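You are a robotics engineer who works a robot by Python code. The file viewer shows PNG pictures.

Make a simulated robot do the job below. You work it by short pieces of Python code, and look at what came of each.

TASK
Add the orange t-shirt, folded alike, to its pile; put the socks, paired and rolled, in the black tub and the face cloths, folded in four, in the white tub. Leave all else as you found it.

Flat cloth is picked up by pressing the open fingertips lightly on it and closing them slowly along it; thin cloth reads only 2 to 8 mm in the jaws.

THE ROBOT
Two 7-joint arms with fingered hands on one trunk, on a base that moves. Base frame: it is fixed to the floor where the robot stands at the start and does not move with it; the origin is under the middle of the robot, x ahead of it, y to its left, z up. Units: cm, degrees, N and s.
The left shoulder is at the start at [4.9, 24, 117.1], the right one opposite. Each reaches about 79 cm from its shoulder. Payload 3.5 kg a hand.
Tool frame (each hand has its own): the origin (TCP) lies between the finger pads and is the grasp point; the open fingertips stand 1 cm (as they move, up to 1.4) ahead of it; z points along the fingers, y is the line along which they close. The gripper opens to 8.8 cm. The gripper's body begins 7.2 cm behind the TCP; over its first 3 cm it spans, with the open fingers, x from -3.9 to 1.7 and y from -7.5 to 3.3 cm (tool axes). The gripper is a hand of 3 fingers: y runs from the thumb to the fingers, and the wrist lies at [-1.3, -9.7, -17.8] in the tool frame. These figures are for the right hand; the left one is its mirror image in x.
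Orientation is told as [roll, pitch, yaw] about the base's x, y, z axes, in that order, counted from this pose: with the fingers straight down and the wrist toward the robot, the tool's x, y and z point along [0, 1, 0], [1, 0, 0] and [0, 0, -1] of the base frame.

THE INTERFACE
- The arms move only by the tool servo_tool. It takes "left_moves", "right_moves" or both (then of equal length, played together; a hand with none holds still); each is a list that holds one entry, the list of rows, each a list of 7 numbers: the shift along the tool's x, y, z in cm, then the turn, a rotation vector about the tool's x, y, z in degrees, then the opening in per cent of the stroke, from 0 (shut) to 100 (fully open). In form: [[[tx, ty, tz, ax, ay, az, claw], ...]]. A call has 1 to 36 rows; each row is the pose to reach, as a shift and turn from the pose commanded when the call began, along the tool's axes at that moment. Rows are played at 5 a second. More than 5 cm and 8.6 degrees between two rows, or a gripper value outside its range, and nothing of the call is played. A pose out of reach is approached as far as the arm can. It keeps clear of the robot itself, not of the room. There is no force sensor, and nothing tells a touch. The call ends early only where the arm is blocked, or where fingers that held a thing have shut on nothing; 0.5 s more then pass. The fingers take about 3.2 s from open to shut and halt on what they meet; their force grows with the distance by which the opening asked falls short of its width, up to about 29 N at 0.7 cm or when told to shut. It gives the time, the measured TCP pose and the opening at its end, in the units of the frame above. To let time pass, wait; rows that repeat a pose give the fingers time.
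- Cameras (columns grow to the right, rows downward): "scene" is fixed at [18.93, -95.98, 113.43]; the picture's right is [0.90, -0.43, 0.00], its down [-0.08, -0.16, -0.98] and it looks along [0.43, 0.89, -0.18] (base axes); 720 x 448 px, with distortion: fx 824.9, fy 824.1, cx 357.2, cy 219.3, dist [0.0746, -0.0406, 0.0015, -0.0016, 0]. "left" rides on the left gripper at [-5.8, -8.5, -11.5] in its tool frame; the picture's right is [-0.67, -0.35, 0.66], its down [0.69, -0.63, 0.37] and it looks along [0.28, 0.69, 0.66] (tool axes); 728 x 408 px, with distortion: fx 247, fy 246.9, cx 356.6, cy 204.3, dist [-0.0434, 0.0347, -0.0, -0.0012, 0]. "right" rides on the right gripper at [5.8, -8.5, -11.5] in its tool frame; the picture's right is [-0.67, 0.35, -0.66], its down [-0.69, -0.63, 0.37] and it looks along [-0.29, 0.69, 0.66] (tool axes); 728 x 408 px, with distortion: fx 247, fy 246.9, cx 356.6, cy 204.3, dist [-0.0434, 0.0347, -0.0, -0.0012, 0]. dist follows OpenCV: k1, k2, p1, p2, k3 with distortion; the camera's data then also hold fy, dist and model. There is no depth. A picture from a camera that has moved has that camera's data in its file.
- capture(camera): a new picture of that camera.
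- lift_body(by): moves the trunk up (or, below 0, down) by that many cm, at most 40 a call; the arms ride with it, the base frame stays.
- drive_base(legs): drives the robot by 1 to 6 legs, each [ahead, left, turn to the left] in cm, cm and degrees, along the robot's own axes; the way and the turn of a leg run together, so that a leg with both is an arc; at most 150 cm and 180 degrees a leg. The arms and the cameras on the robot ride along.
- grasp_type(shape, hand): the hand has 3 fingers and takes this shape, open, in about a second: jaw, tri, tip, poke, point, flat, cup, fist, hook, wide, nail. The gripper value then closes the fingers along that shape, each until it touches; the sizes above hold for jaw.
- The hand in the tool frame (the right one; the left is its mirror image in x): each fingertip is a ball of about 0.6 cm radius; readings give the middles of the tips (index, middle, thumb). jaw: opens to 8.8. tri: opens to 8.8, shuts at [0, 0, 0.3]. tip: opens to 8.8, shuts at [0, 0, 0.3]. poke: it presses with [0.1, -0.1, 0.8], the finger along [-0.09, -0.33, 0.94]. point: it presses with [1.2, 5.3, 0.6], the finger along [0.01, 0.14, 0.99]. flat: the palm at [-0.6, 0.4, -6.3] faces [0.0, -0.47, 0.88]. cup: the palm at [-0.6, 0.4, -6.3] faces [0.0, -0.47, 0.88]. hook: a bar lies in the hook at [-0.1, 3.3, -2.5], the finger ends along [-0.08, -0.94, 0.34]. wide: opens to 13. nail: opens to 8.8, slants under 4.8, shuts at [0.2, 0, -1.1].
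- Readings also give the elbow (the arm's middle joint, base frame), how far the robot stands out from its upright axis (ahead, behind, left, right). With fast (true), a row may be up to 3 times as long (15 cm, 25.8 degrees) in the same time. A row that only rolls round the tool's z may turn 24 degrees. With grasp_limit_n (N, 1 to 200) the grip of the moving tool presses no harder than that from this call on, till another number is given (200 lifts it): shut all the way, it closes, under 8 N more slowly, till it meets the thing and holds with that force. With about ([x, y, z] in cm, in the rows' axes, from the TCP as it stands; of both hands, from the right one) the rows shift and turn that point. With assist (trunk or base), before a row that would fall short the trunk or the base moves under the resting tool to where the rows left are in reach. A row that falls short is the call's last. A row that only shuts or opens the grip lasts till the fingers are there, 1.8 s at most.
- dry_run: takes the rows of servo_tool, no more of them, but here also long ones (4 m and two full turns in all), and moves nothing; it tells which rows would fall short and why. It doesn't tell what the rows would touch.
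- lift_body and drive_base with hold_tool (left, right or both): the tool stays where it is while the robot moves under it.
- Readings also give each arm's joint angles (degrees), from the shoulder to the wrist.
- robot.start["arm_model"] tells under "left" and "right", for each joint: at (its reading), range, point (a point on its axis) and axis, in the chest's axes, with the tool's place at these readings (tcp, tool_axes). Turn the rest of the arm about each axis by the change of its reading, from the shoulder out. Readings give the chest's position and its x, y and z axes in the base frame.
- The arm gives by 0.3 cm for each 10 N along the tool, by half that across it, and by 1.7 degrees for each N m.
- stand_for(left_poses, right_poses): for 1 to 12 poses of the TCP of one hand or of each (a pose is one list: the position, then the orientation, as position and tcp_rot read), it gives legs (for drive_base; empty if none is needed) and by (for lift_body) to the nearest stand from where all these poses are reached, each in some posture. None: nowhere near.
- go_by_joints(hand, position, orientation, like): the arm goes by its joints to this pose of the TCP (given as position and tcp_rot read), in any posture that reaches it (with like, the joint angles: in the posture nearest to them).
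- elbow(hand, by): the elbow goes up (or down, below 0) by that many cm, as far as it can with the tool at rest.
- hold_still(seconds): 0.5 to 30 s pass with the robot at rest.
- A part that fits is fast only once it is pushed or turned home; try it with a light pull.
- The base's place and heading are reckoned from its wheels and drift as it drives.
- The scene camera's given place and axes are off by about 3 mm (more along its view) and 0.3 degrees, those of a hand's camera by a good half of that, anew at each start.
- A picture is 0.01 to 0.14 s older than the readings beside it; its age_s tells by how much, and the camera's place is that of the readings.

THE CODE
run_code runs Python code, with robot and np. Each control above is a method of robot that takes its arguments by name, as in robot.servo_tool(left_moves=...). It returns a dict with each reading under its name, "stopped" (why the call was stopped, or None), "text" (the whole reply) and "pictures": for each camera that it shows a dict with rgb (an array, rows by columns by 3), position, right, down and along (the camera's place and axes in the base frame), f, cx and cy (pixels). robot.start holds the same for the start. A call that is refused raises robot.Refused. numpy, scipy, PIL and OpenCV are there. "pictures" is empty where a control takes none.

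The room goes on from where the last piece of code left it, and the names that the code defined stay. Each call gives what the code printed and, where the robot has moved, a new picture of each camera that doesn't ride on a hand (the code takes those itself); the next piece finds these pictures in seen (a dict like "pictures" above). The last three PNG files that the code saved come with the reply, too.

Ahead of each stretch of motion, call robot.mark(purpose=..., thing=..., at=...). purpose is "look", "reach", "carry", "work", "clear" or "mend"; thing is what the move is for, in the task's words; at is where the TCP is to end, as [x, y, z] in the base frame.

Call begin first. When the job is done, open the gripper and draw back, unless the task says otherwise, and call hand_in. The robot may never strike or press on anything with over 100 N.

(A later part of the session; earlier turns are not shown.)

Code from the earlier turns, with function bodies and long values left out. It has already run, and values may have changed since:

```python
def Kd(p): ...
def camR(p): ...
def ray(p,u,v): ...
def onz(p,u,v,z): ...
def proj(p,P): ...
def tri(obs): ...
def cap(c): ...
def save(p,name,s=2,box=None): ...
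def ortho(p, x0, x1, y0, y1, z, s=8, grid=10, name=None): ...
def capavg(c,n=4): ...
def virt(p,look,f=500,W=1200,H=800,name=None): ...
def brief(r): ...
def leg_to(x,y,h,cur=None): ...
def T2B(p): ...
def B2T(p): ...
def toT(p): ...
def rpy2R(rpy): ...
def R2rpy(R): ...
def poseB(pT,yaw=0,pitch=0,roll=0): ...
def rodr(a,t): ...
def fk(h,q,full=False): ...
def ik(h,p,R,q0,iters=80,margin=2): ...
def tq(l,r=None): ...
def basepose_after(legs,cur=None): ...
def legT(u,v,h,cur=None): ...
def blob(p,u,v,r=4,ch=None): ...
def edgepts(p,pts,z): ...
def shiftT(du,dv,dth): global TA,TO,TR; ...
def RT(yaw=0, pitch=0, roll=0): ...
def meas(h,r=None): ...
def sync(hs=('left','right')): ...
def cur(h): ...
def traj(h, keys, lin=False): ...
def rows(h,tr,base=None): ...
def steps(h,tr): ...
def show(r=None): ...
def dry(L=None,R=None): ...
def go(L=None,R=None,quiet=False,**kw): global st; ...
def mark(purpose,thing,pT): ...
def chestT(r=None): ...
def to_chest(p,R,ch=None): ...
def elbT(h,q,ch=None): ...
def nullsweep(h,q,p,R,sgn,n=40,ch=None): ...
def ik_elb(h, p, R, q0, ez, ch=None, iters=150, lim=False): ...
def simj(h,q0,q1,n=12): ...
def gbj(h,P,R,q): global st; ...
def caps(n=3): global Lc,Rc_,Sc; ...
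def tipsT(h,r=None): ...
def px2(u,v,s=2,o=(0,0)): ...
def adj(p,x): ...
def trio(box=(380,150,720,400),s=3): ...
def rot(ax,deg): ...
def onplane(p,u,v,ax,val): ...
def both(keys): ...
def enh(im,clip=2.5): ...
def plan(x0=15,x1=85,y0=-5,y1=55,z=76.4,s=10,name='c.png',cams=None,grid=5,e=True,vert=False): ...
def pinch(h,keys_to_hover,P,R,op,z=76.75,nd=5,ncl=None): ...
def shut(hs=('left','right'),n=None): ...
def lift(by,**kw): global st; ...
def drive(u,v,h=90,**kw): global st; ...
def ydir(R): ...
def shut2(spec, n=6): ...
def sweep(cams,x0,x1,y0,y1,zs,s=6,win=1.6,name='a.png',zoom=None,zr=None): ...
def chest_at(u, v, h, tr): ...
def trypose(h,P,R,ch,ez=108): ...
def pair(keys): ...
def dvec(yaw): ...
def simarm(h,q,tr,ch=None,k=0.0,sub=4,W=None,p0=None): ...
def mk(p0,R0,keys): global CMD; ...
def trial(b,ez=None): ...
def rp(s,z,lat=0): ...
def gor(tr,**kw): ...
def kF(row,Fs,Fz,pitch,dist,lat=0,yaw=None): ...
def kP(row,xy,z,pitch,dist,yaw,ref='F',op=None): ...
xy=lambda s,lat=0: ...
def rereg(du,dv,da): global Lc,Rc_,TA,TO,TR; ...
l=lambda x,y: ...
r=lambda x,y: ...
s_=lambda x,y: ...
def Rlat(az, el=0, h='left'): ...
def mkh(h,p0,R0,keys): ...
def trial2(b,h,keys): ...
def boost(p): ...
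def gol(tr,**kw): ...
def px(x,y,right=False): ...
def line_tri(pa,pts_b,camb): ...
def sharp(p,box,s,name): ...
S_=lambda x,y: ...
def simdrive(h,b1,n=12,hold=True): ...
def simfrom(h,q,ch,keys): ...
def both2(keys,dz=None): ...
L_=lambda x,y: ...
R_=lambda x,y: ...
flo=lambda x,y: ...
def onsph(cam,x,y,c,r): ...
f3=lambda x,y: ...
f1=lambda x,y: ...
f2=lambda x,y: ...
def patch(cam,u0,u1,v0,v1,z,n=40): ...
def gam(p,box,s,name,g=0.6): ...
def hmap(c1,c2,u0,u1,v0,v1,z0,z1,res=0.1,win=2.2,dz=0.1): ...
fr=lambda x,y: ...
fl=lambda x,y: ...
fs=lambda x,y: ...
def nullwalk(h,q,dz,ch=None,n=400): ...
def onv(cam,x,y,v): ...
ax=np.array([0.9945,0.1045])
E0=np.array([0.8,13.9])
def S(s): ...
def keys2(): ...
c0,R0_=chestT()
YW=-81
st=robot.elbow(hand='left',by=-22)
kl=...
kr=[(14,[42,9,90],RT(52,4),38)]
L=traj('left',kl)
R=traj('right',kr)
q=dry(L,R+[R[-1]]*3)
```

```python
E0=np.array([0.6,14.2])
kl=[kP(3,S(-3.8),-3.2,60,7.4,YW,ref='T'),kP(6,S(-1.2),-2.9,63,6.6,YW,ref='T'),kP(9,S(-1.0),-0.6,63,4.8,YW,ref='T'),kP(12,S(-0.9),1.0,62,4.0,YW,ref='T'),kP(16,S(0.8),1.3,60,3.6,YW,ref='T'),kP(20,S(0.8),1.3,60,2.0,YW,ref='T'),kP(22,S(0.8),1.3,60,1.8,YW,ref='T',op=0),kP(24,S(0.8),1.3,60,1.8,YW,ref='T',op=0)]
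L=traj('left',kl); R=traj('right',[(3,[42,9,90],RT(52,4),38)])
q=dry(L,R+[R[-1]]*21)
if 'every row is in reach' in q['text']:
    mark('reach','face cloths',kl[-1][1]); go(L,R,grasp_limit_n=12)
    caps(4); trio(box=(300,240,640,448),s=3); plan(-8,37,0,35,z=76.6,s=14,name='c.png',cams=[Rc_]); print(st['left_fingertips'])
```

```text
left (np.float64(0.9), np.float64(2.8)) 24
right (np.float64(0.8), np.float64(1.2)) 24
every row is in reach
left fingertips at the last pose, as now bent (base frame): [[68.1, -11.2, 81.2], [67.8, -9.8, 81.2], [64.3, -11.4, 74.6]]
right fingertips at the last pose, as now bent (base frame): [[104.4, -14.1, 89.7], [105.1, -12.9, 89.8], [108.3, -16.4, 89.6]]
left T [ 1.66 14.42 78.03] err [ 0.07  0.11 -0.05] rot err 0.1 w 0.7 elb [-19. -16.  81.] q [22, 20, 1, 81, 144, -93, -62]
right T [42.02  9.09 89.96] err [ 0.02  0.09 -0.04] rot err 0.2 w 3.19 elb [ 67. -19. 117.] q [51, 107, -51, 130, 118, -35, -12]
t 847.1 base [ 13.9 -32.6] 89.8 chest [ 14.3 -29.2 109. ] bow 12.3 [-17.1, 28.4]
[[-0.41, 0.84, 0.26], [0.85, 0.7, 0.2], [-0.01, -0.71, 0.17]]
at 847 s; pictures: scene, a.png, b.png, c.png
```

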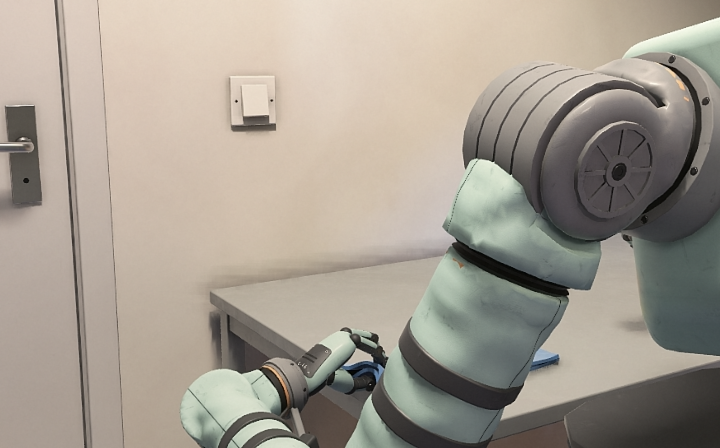

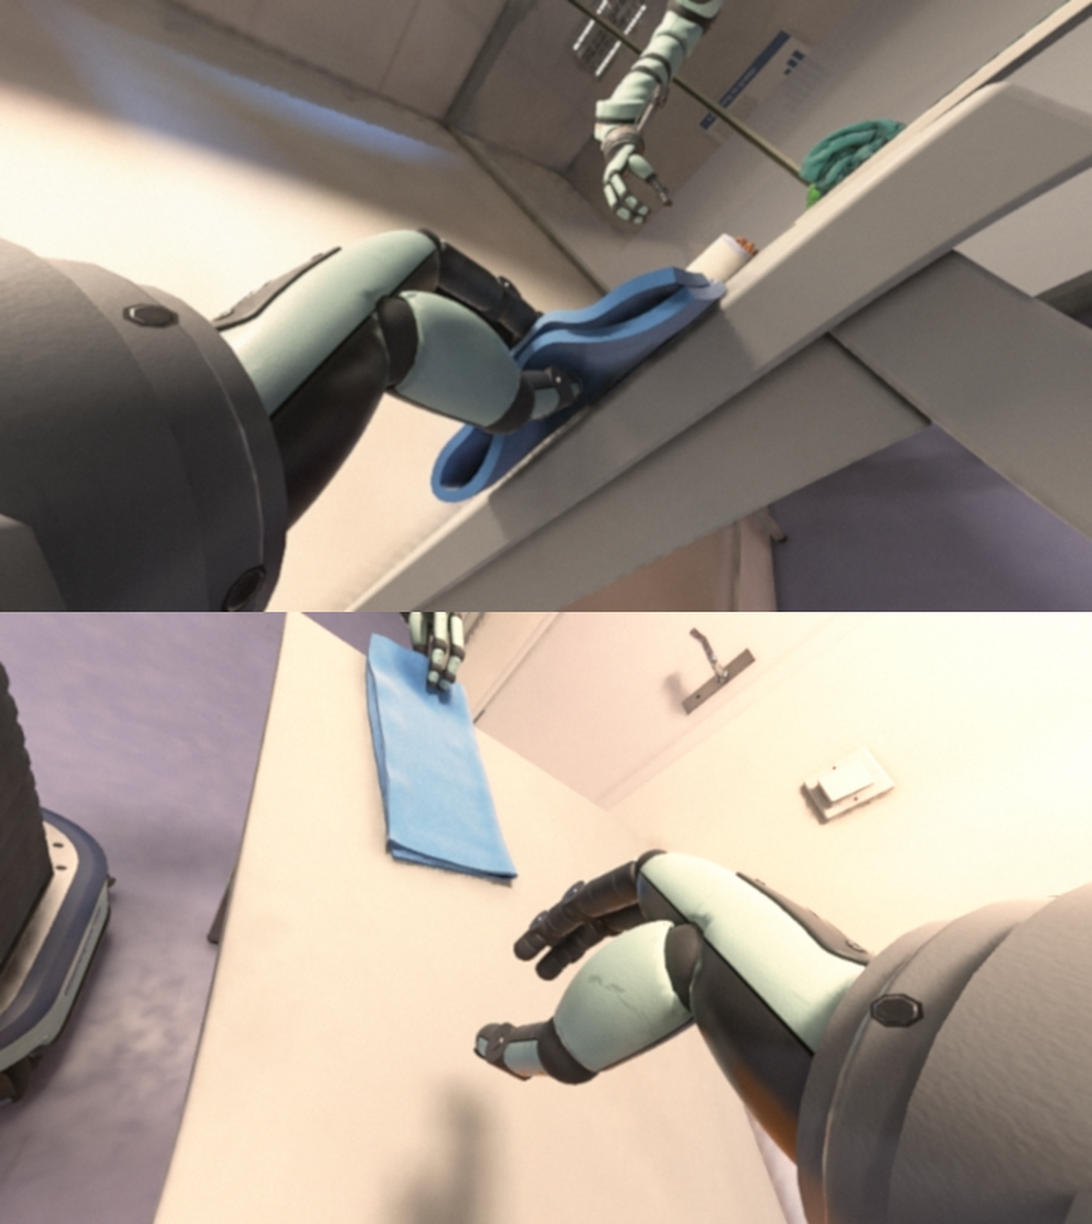

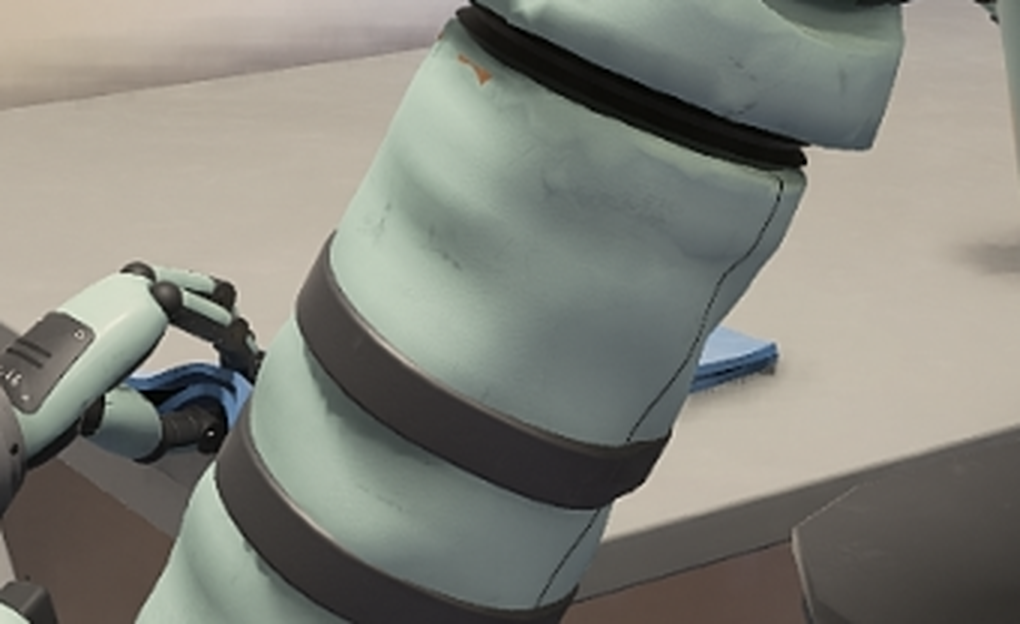

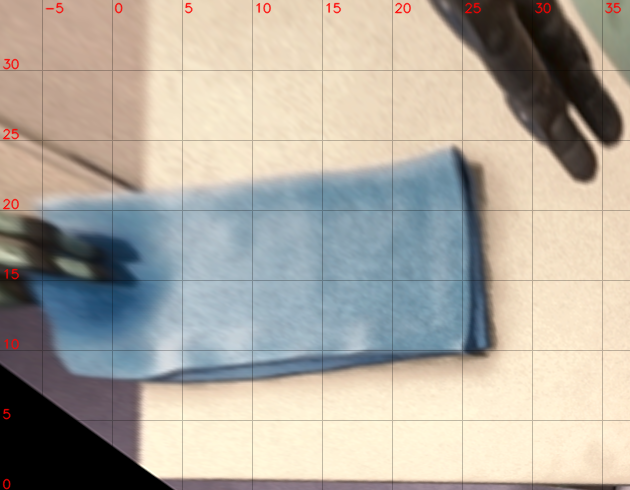

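```python
kl=[(4,[*S(1.9),80.8],RT(YW,48),0),(9,[*S(4.8),83.8],RT(-82,28),0),(14,[*S(9.5),85.5],RT(-83,8),0),(19,[*S(14.5),85.3],RT(-84,-10),0),(23,[*S(18.0),83.4],RT(-84,-22),0)]
L=traj('left',kl)
q=dry(L)
if 'every row is in reach' in q['text']:
    mark('work','face cloths',kl[-1][1]); gol(L)
    caps(4); trio(box=(380,220,660,428),s=3.5); plan(0,40,0,35,z=76.6,s=14,name='c.png',cams=[Lc,Rc_]); print(st['left_fingertips'])
```

```text
left (np.float64(1.1), np.float64(4.0)) 23
every row is in reach
left fingertips at the last pose, as now bent (base frame): [[83.4, -9.1, 82.8], [83.3, -7.8, 82.9], [82.0, -8.9, 83.4]]
steps (np.float64(1.1), np.float64(4.0)) lowest elbow [-20. -16.  81.] max err 0.00 qend [  78.   19.  -53.   82.  102. -107.   20.]
left T [18.54 16.17 83.36] err [ 0.04  0.08 -0.04] rot err 0.2 w 0.62 elb [-10.   5.  99.] q [78, 20, -54, 83, 102, -107, 21]
right T [42.06  9.13 89.99] err [ 0.06  0.13 -0.01] rot err 0.2 w 3.19 elb [ 67. -19. 117.] q [51, 107, -51, 130, 119, -35, -12]
t 852.3 base [ 13.9 -32.6] 89.8 chest [ 14.3 -29.1 109. ] bow 12.4 [-17.1, 28.4]
[[-0.4, 0.62, 0.32], [0.85, 0.7, 0.2], [-0.01, -0.78, 0.16]]
at 853 s; pictures: scene, a.png, b.png, c.png
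```

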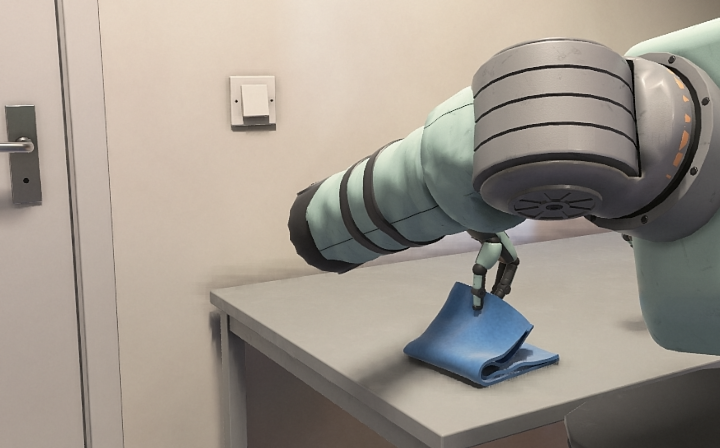

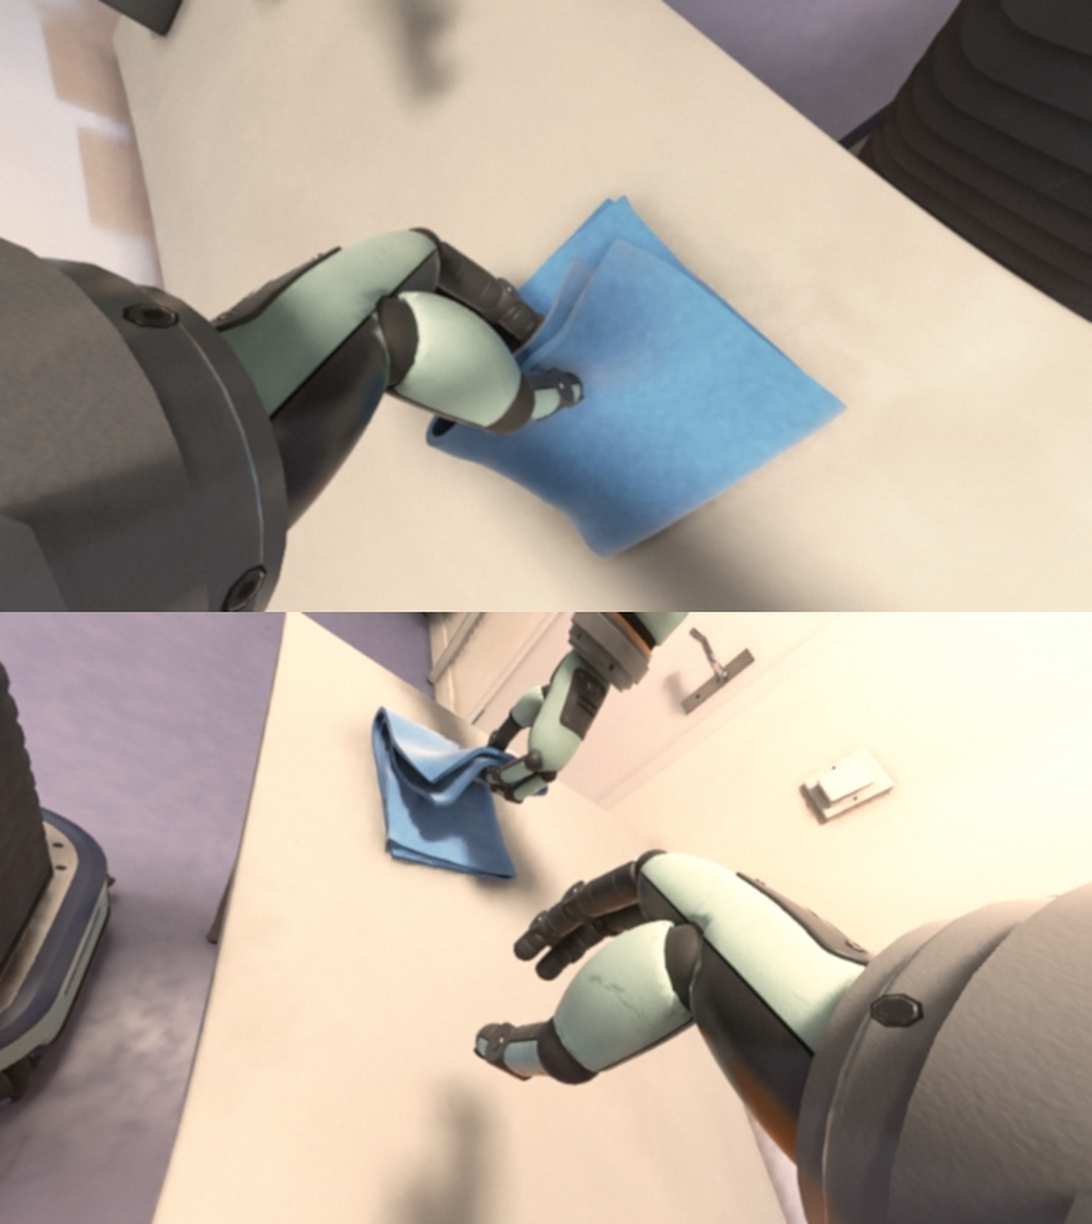

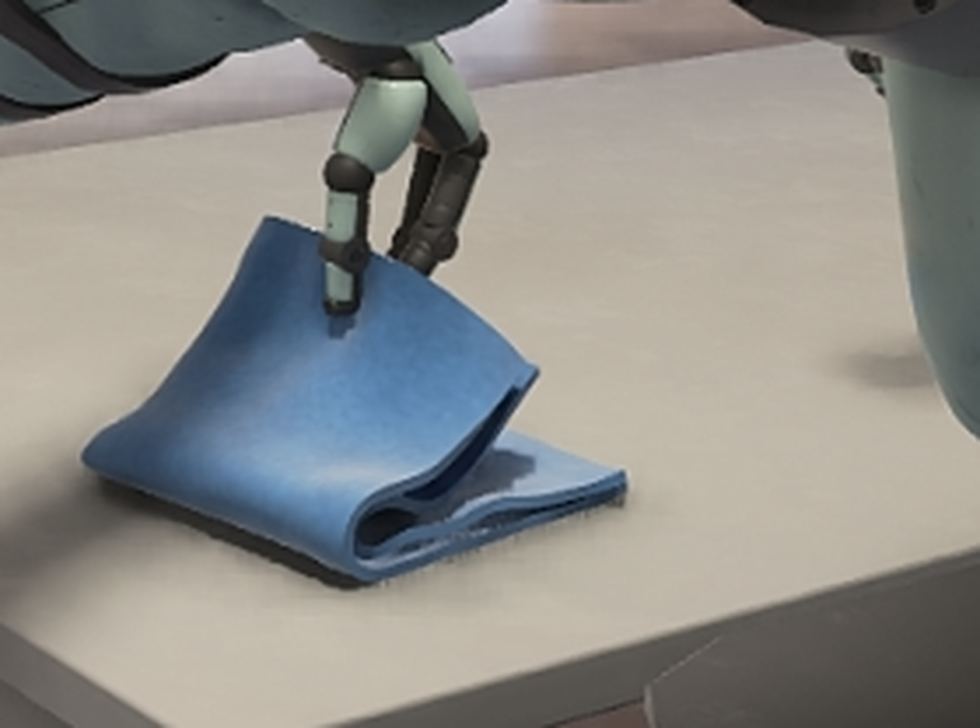

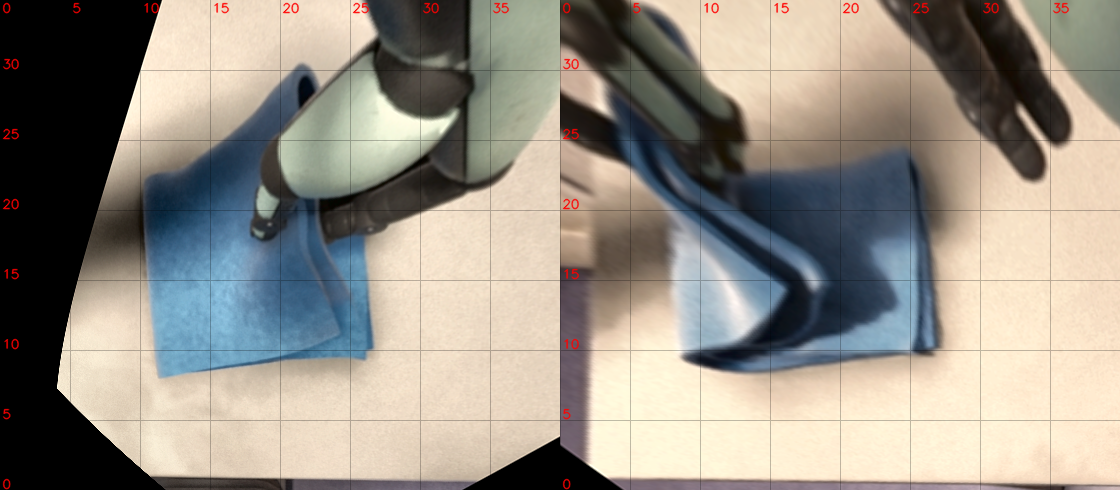

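```python
kl=[(3,[*S(20.4),81.3],RT(-84,-30),0),(7,[*S(22.2),79.1],RT(-84,-38),0)]
L=traj('left',kl)
q=dry(L)
if 'every row is in reach' in q['text']:
    mark('work','face cloths',kl[-1][1]); gol(L)
    caps(4); trio(box=(380,220,660,428),s=3.5); plan(0,40,0,35,z=77.3,s=14,name='c.png',cams=[Lc,Rc_]); print(tipsT('left').round(1))
```

```text
left (np.float64(1.2), np.float64(2.7)) 7
every row is in reach
left fingertips at the last pose, as now bent (base frame): [[87.3, -8.5, 78.4], [87.3, -7.2, 78.4], [86.2, -8.3, 79.4]]
steps (np.float64(1.2), np.float64(2.7)) lowest elbow [-8.  5. 99.] max err 0.00 qend [  86.    1.  -62.   53.  101. -111.   17.]
left T [22.72 16.63 79.02] err [ 0.04  0.11 -0.08] rot err 0.4 w 0.62 elb [  1.   4. 100.] q [87, 2, -62, 54, 101, -111, 18]
right T [42.1   9.14 89.97] err [ 0.1   0.14 -0.03] rot err 0.2 w 3.19 elb [ 67. -19. 117.] q [51, 107, -51, 130, 118, -35, -12]
t 855.2 base [ 13.9 -32.6] 89.8 chest [ 14.4 -29.1 109. ] bow 12.4 [-17.1, 28.4]
[[23.2 16.3 78.4]
 [23.  17.5 78.4]
 [22.  16.5 79.4]]
at 855 s; pictures: scene, a.png, b.png, c.png
```

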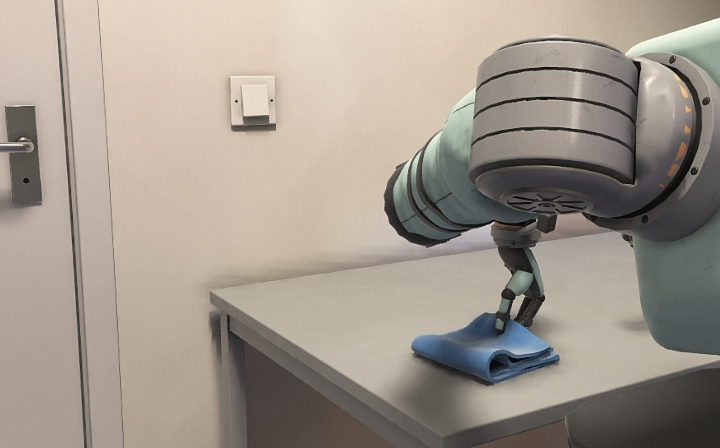

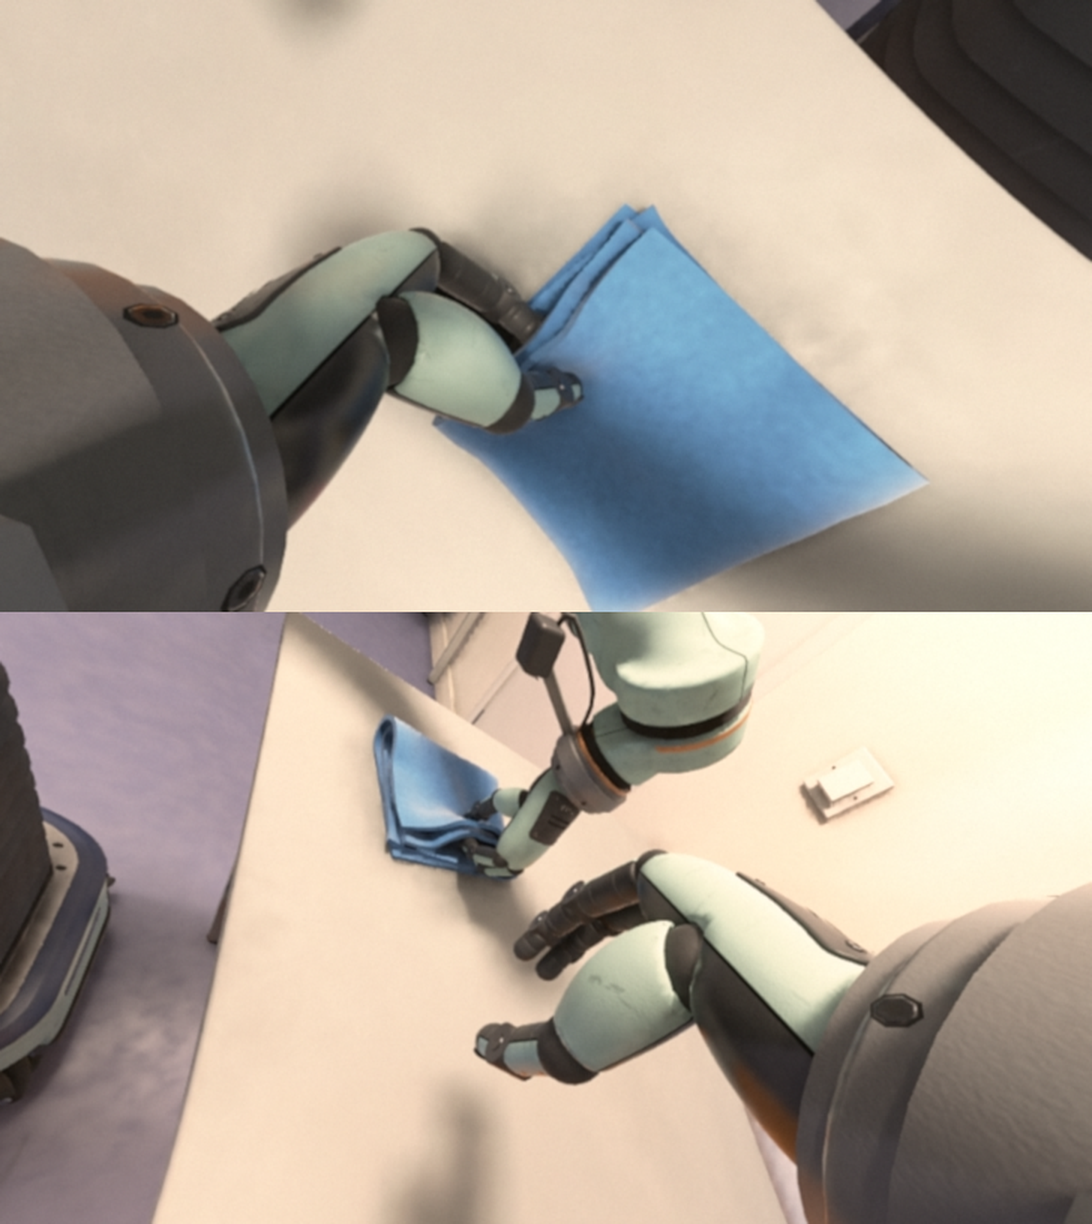

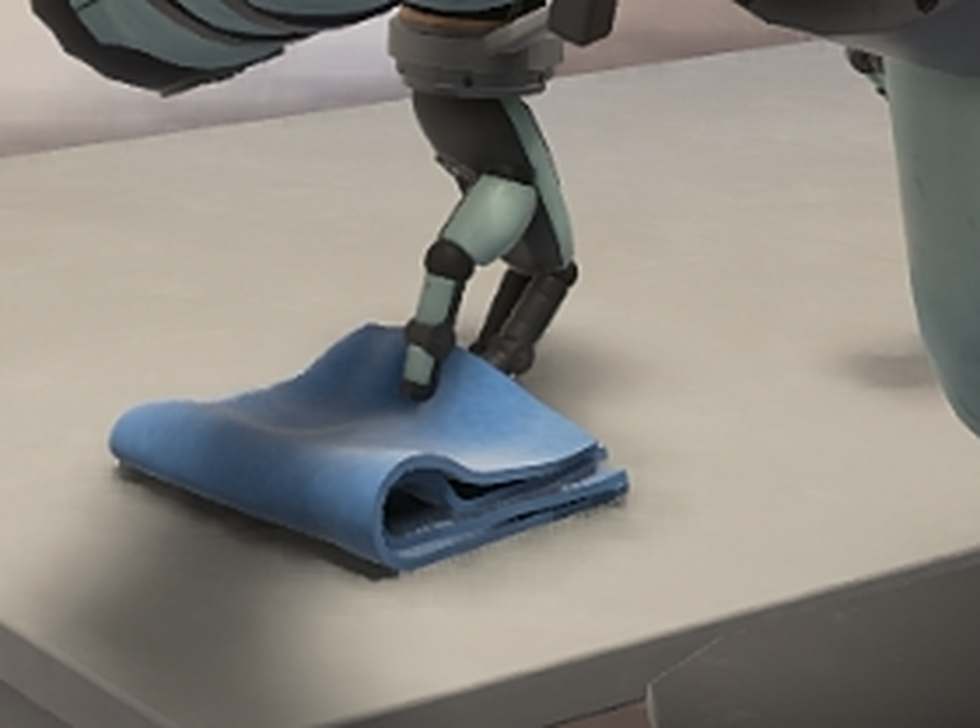

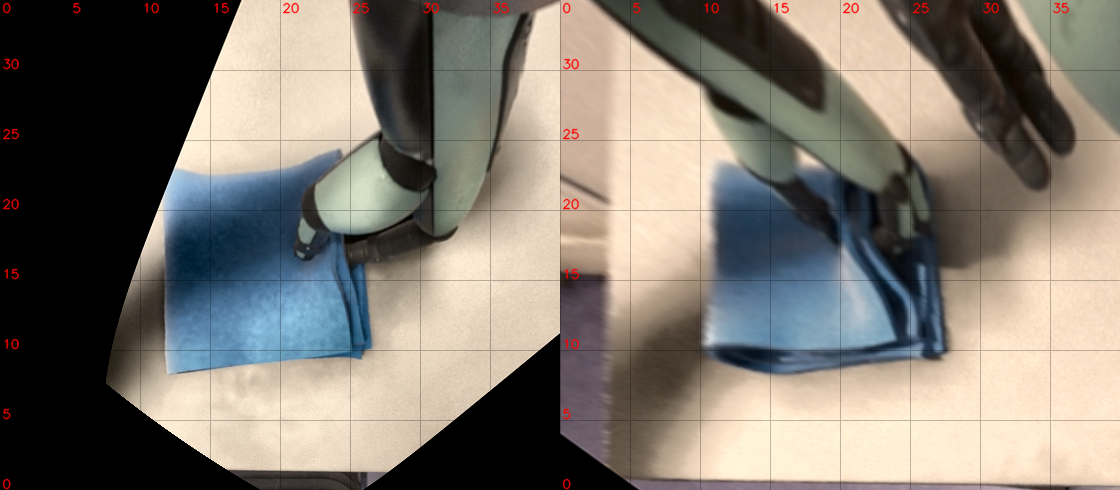

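```python
kl=[kP(3,S(23.6),2.2,-38,1.7,-84,op=0),kP(8,S(23.7),2.2,-38,5.2,-84),kP(12,S(27.2),2.3,-34,5.6,-84),kP(15,S(28.5),5.0,-26,5.6,-84),(21,[20,15,90],RT(-66,-14),45),(31,[0,12,94],RT(-30,0),40)]
L=traj('left',kl)
q=dry(L)
if 'every row is in reach' in q['text']:
    mark('clear','face cloths',kl[-1][1]); gol(L)
    caps(4); trio(box=(380,220,660,428),s=3.5); plan(0,40,-3,32,z=77.3,s=14,name='c.png',cams=[Lc,Rc_])
```

```text
left (np.float64(2.5), np.float64(3.9)) 31
every row is in reach
left fingertips at the last pose, as now bent (base frame): [[65.1, -13.1, 93.8], [64.0, -12.4, 93.8], [64.0, -14.2, 93.8]]
steps (np.float64(2.5), np.float64(3.9)) lowest elbow [  2.   4. 100.] max err 0.00 qend [ 62.  66. -35. 134.  93. -97.  75.]
left T [1.000e-02 1.202e+01 9.395e+01] err [ 0.01  0.02 -0.05] rot err 0.3 w 3.5 elb [-33.  -5. 106.] q [66, 69, -40, 135, 92, -92, 76]
right T [42.01  9.12 90.01] err [0.01 0.12 0.01] rot err 0.2 w 3.19 elb [ 67. -19. 117.] q [51, 107, -51, 130, 119, -35, -12]
t 861.8 base [ 13.9 -32.6] 89.8 chest [ 14.2 -29.2 108.9] bow 12.4 [-17.1, 28.4]
at 862 s; pictures: scene, a.png, b.png, c.png
```

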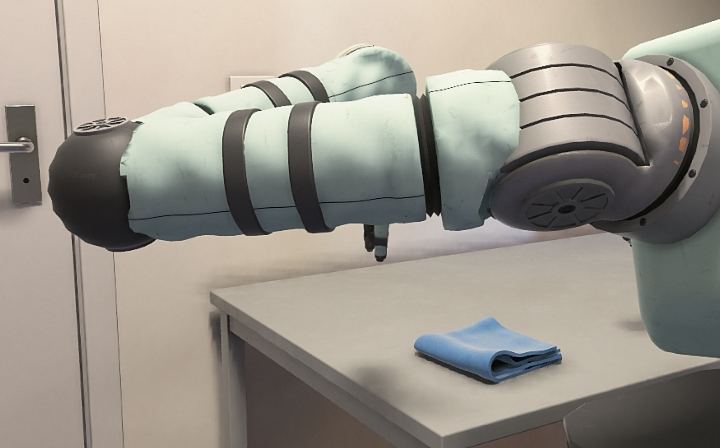

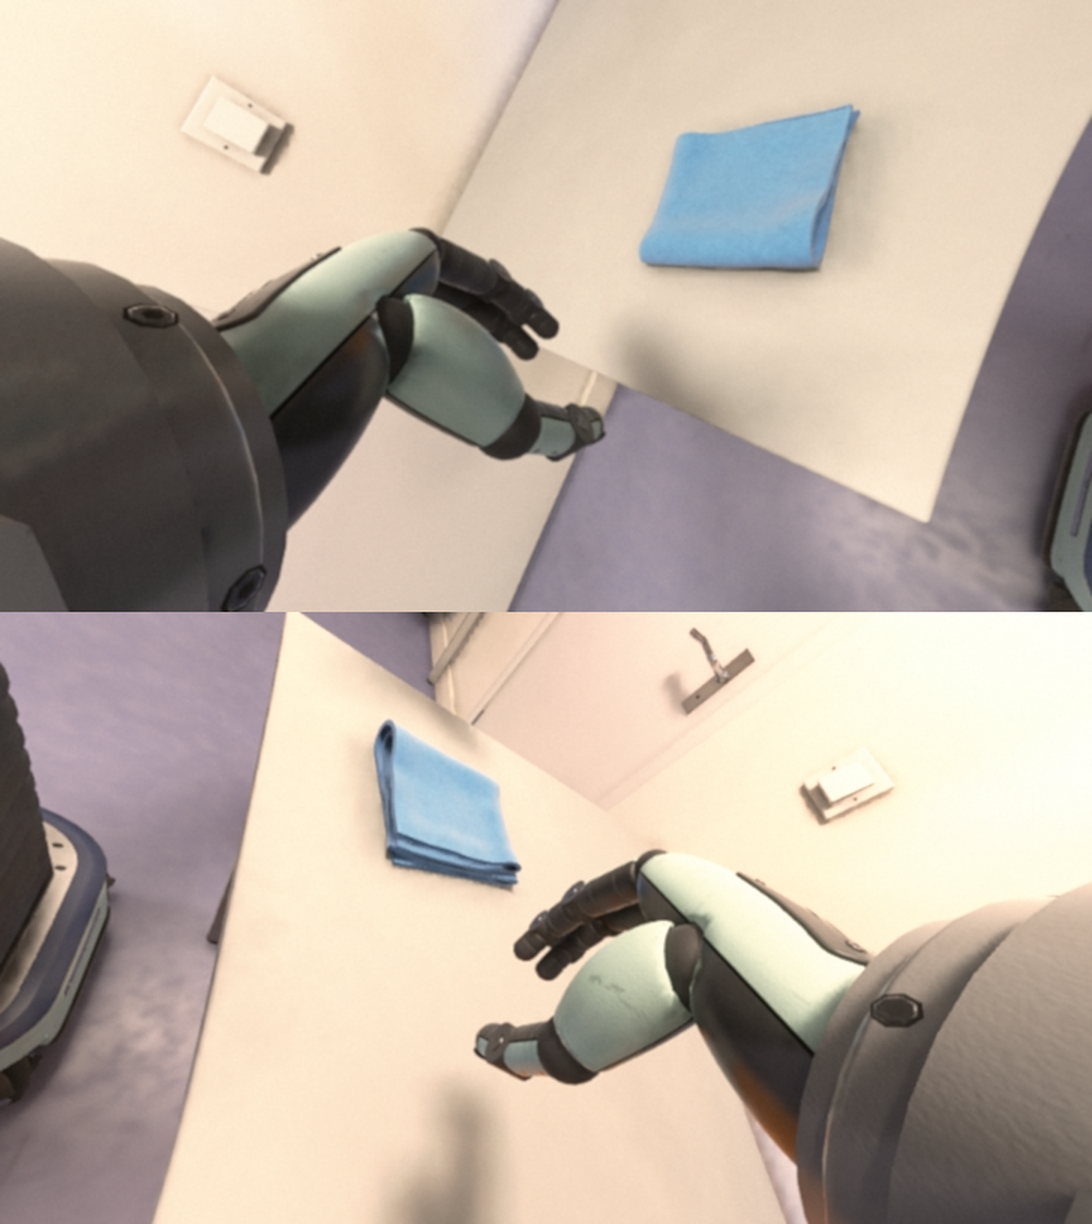

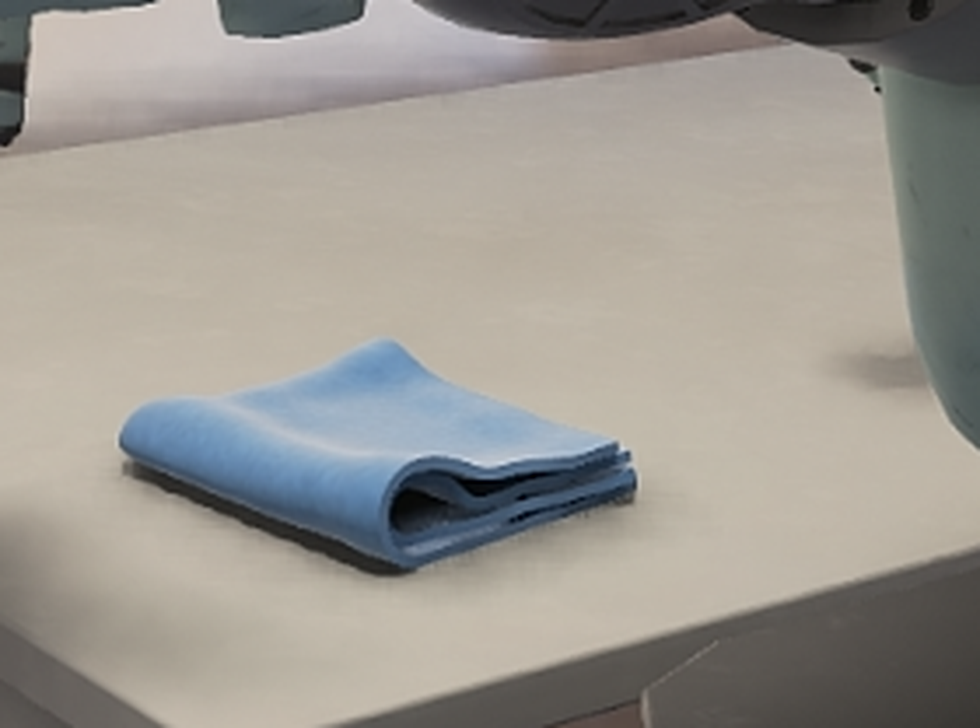

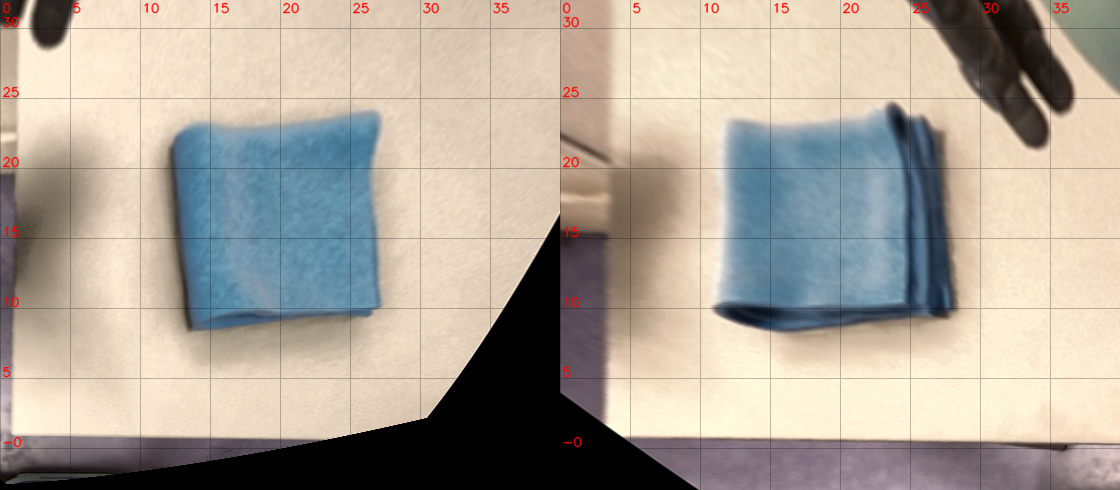

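```python
kr=[(8,[27,12.5,86],RT(26,2),38),(13,[20.4,13.8,81],RT(9,0),38),(16,[20.1,13.9,78.2],RT(8,0),38),(17,None,None,38),(20,[20.1,13.0,78.2],RT(4,0),38)]
R=traj('right',kr)
o=simarm('right',st['right_joint angles'],R); print([x[1].round(0).tolist() for x in o[::4]],[x[0].round(0).tolist() for x in o[::6]])
q=dry(None,R)
if 'every row is in reach' in q['text']:
    mark('reach','face cloths',kr[2][1]); gor(R)
    mark('carry','face cloths',[20.1,2.3,78.2])
    drive(13.9,-43.3,89.8); show()
    caps(3); trio(box=(440,270,720,448),s=3.5); plan(5,40,-12,25,z=76.2,s=16,name='c.png')
```

```text
[[67.0, -17.0, 115.0], [65.0, -9.0, 108.0], [59.0, -2.0, 102.0], [52.0, 1.0, 98.0], [51.0, 1.0, 97.0]] [[53.0, 102.0, -50.0, 132.0, 105.0, -38.0, 7.0], [65.0, 71.0, -57.0, 135.0, 70.0, -76.0, 76.0], [69.0, 45.0, -67.0, 123.0, 65.0, -104.0, 113.0], [66.0, 42.0, -70.0, 120.0, 61.0, -106.0, 117.0]]
right (np.float64(2.3), np.float64(3.4)) 20
every row is in reach
right fingertips at the last pose, as now bent (base frame): [[83.7, -9.6, 77.8], [85.1, -9.4, 77.9], [84.7, -14.1, 78.0]]
steps (np.float64(2.3), np.float64(3.4)) lowest elbow [51.  1. 96.] max err 0.00 qend [  66.   42.  -70.  121.   61. -108.  120.]
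left T [-8.000e-02  1.208e+01  9.395e+01] err [-0.08  0.08 -0.05] rot err 0.3 w 3.5 elb [-33.  -5. 106.] q [66, 69, -40, 135, 92, -92, 76]
right T [20.03 13.13 78.27] err [-0.07  0.13  0.07] rot err 0.3 w 3.42 elb [51.  1. 96.] q [66, 42, -69, 122, 61, -109, 120]
t 866.3 base [ 13.9 -32.6] 89.8 chest [ 14.1 -29.1 109. ] bow 12.4 [-17.1, 28.4]
left T [ 0.11  1.28 93.94] err [0. 0. 0.] rot err 0.0 w 3.5 elb [-33. -15. 106.] q [66, 69, -40, 135, 92, -92, 76]
right T [20.24  2.22 78.25] err [0. 0. 0.] rot err 0.0 w 3.39 elb [ 51. -10.  96.] q [66, 42, -69, 122, 61, -109, 120]
t 871.9 base [ 14.1 -43.5] 89.7 chest [ 14.2 -40.  109. ] bow 12.4 [-17.1, 28.4]
at 872 s; pictures: scene, a.png, b.png, c.png
```

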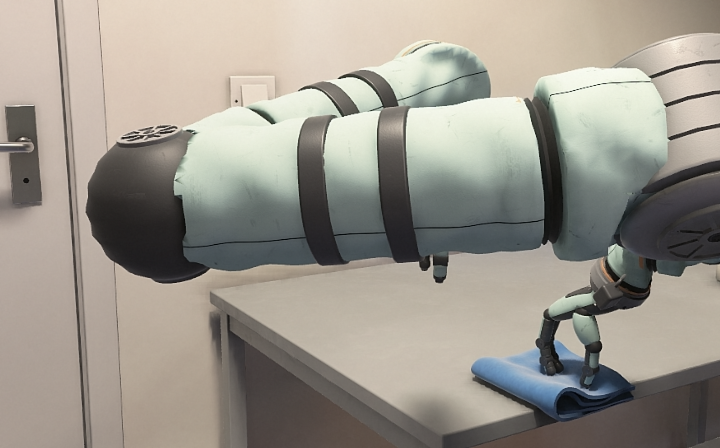

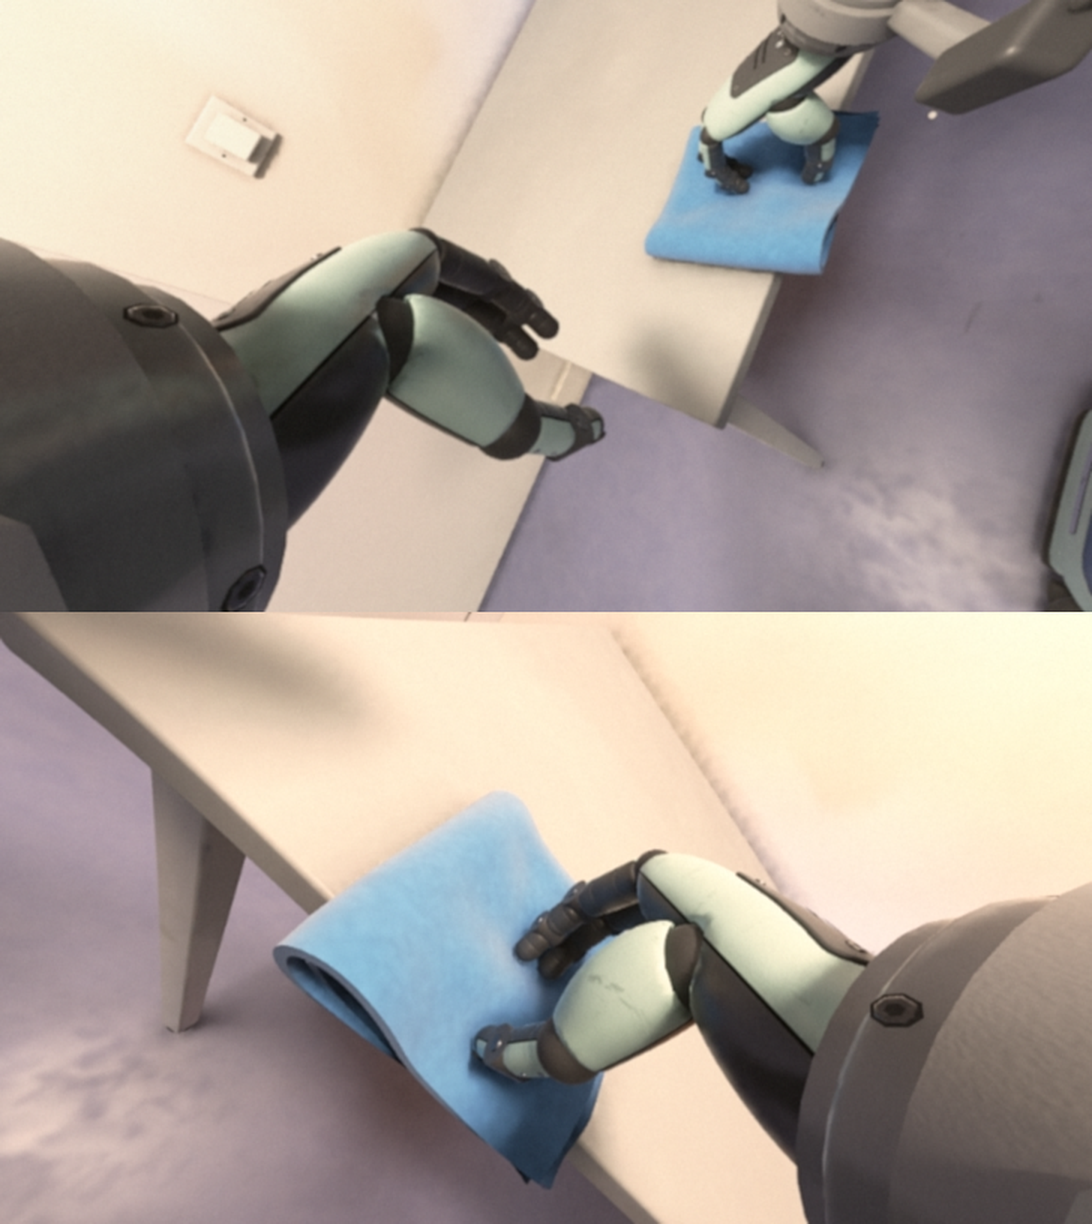

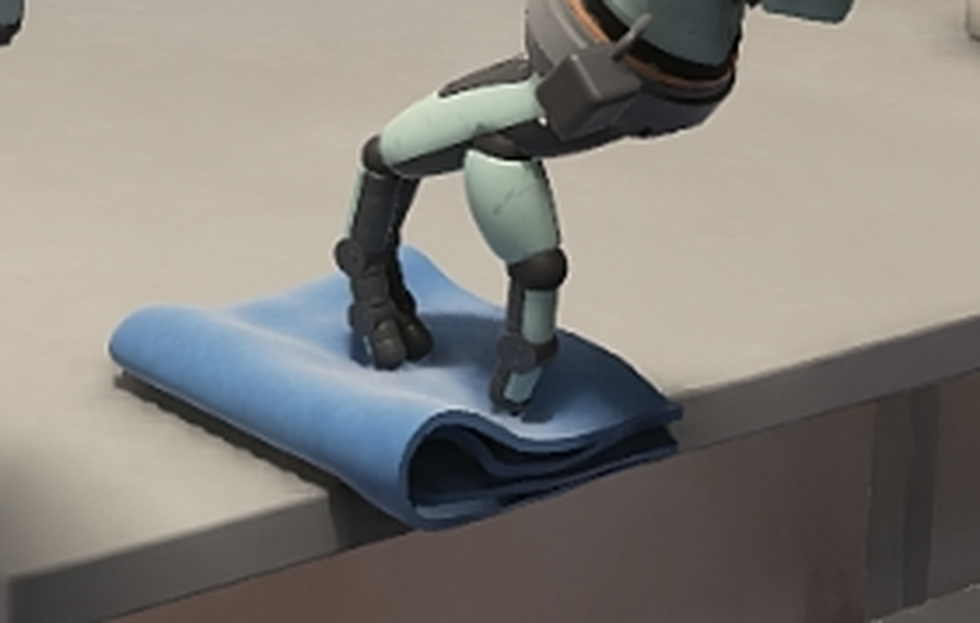

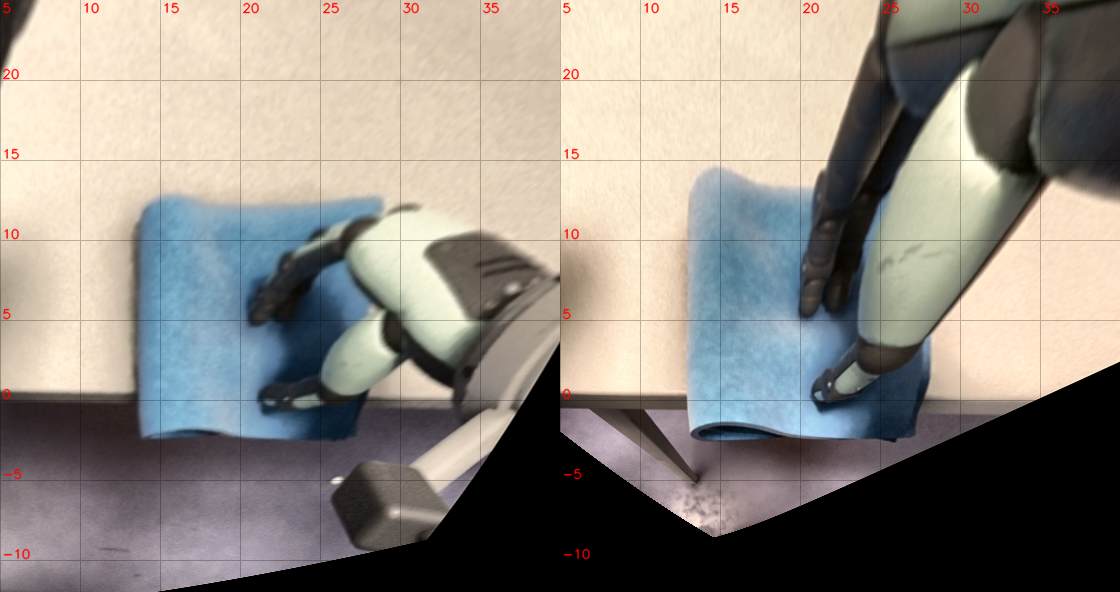

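```python
U=20.0; V0=0.25
kr=[(3,[20.2,1.8,81.0],RT(5,4),45),kP(8,(U,V0-5.6),3.6,30,7.0,6,ref='T'),kP(13,(U,V0-5.8),-1.8,53,7.8,6,ref='T'),kP(16,(U,V0-3.6),-3.4,61,7.8,6,ref='T'),kP(19,(U,V0-1.1),-3.3,66,7.2,6,ref='T')]
R=traj('right',kr)
o=simarm('right',st['right_joint angles'],R); print([x[1].round(0).tolist() for x in o[::3]],[x[0].round(0).tolist() for x in o[::6]],max(x[2] for x in o))
q=dry(None,R)
if 'every row is in reach' in q['text'] and max(x[2] for x in o)<0.3:
    mark('reach','face cloths',kr[-1][1]); gor(R)
    caps(3); trio(box=(440,270,720,448),s=3.5); print(tipsT('right').round(1))
```

```text
[[51.0, -10.0, 97.0], [51.0, -11.0, 96.0], [51.0, -13.0, 93.0], [50.0, -14.0, 91.0], [49.0, -15.0, 89.0], [48.0, -15.0, 88.0], [48.0, -15.0, 88.0]] [[66.0, 42.0, -69.0, 123.0, 61.0, -110.0, 121.0], [59.0, 40.0, -80.0, 136.0, 33.0, -126.0, 134.0], [54.0, 34.0, -101.0, 121.0, -7.0, -131.0, 150.0], [55.0, 31.0, -104.0, 105.0, -17.0, -130.0, 160.0]] 1.2709820756829492e-09
right (np.float64(1.2), np.float64(5.2)) 19
every row is in reach
right fingertips at the last pose, as now bent (base frame): [[84.1, -23.5, 77.8], [85.6, -23.2, 77.9], [84.8, -25.3, 73.6]]
steps (np.float64(1.2), np.float64(5.2)) lowest elbow [ 48. -15.  88.] max err 0.00 qend [  55.   31. -104.  105.  -17. -130.  160.]
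left T [ 0.12  1.29 93.94] err [0.01 0.01 0.  ] rot err 0.0 w 3.5 elb [-33. -15. 106.] q [66, 69, -40, 135, 92, -92, 75]
right T [19.89  0.36 75.96] err [ 0.02  0.03 -0.  ] rot err 0.3 w 6.05 elb [ 49. -16.  87.] q [51, 32, -100, 105, -24, -125, 154]
t 876.1 base [ 14.1 -43.5] 89.6 chest [ 14.2 -40.  109. ] bow 12.4 [-17.1, 28.4]
[[19.2  2.1 79.1]
 [20.6  2.3 79.1]
 [19.9 -0.8 72.5]]
at 876 s; pictures: scene, a.png, b.png
```

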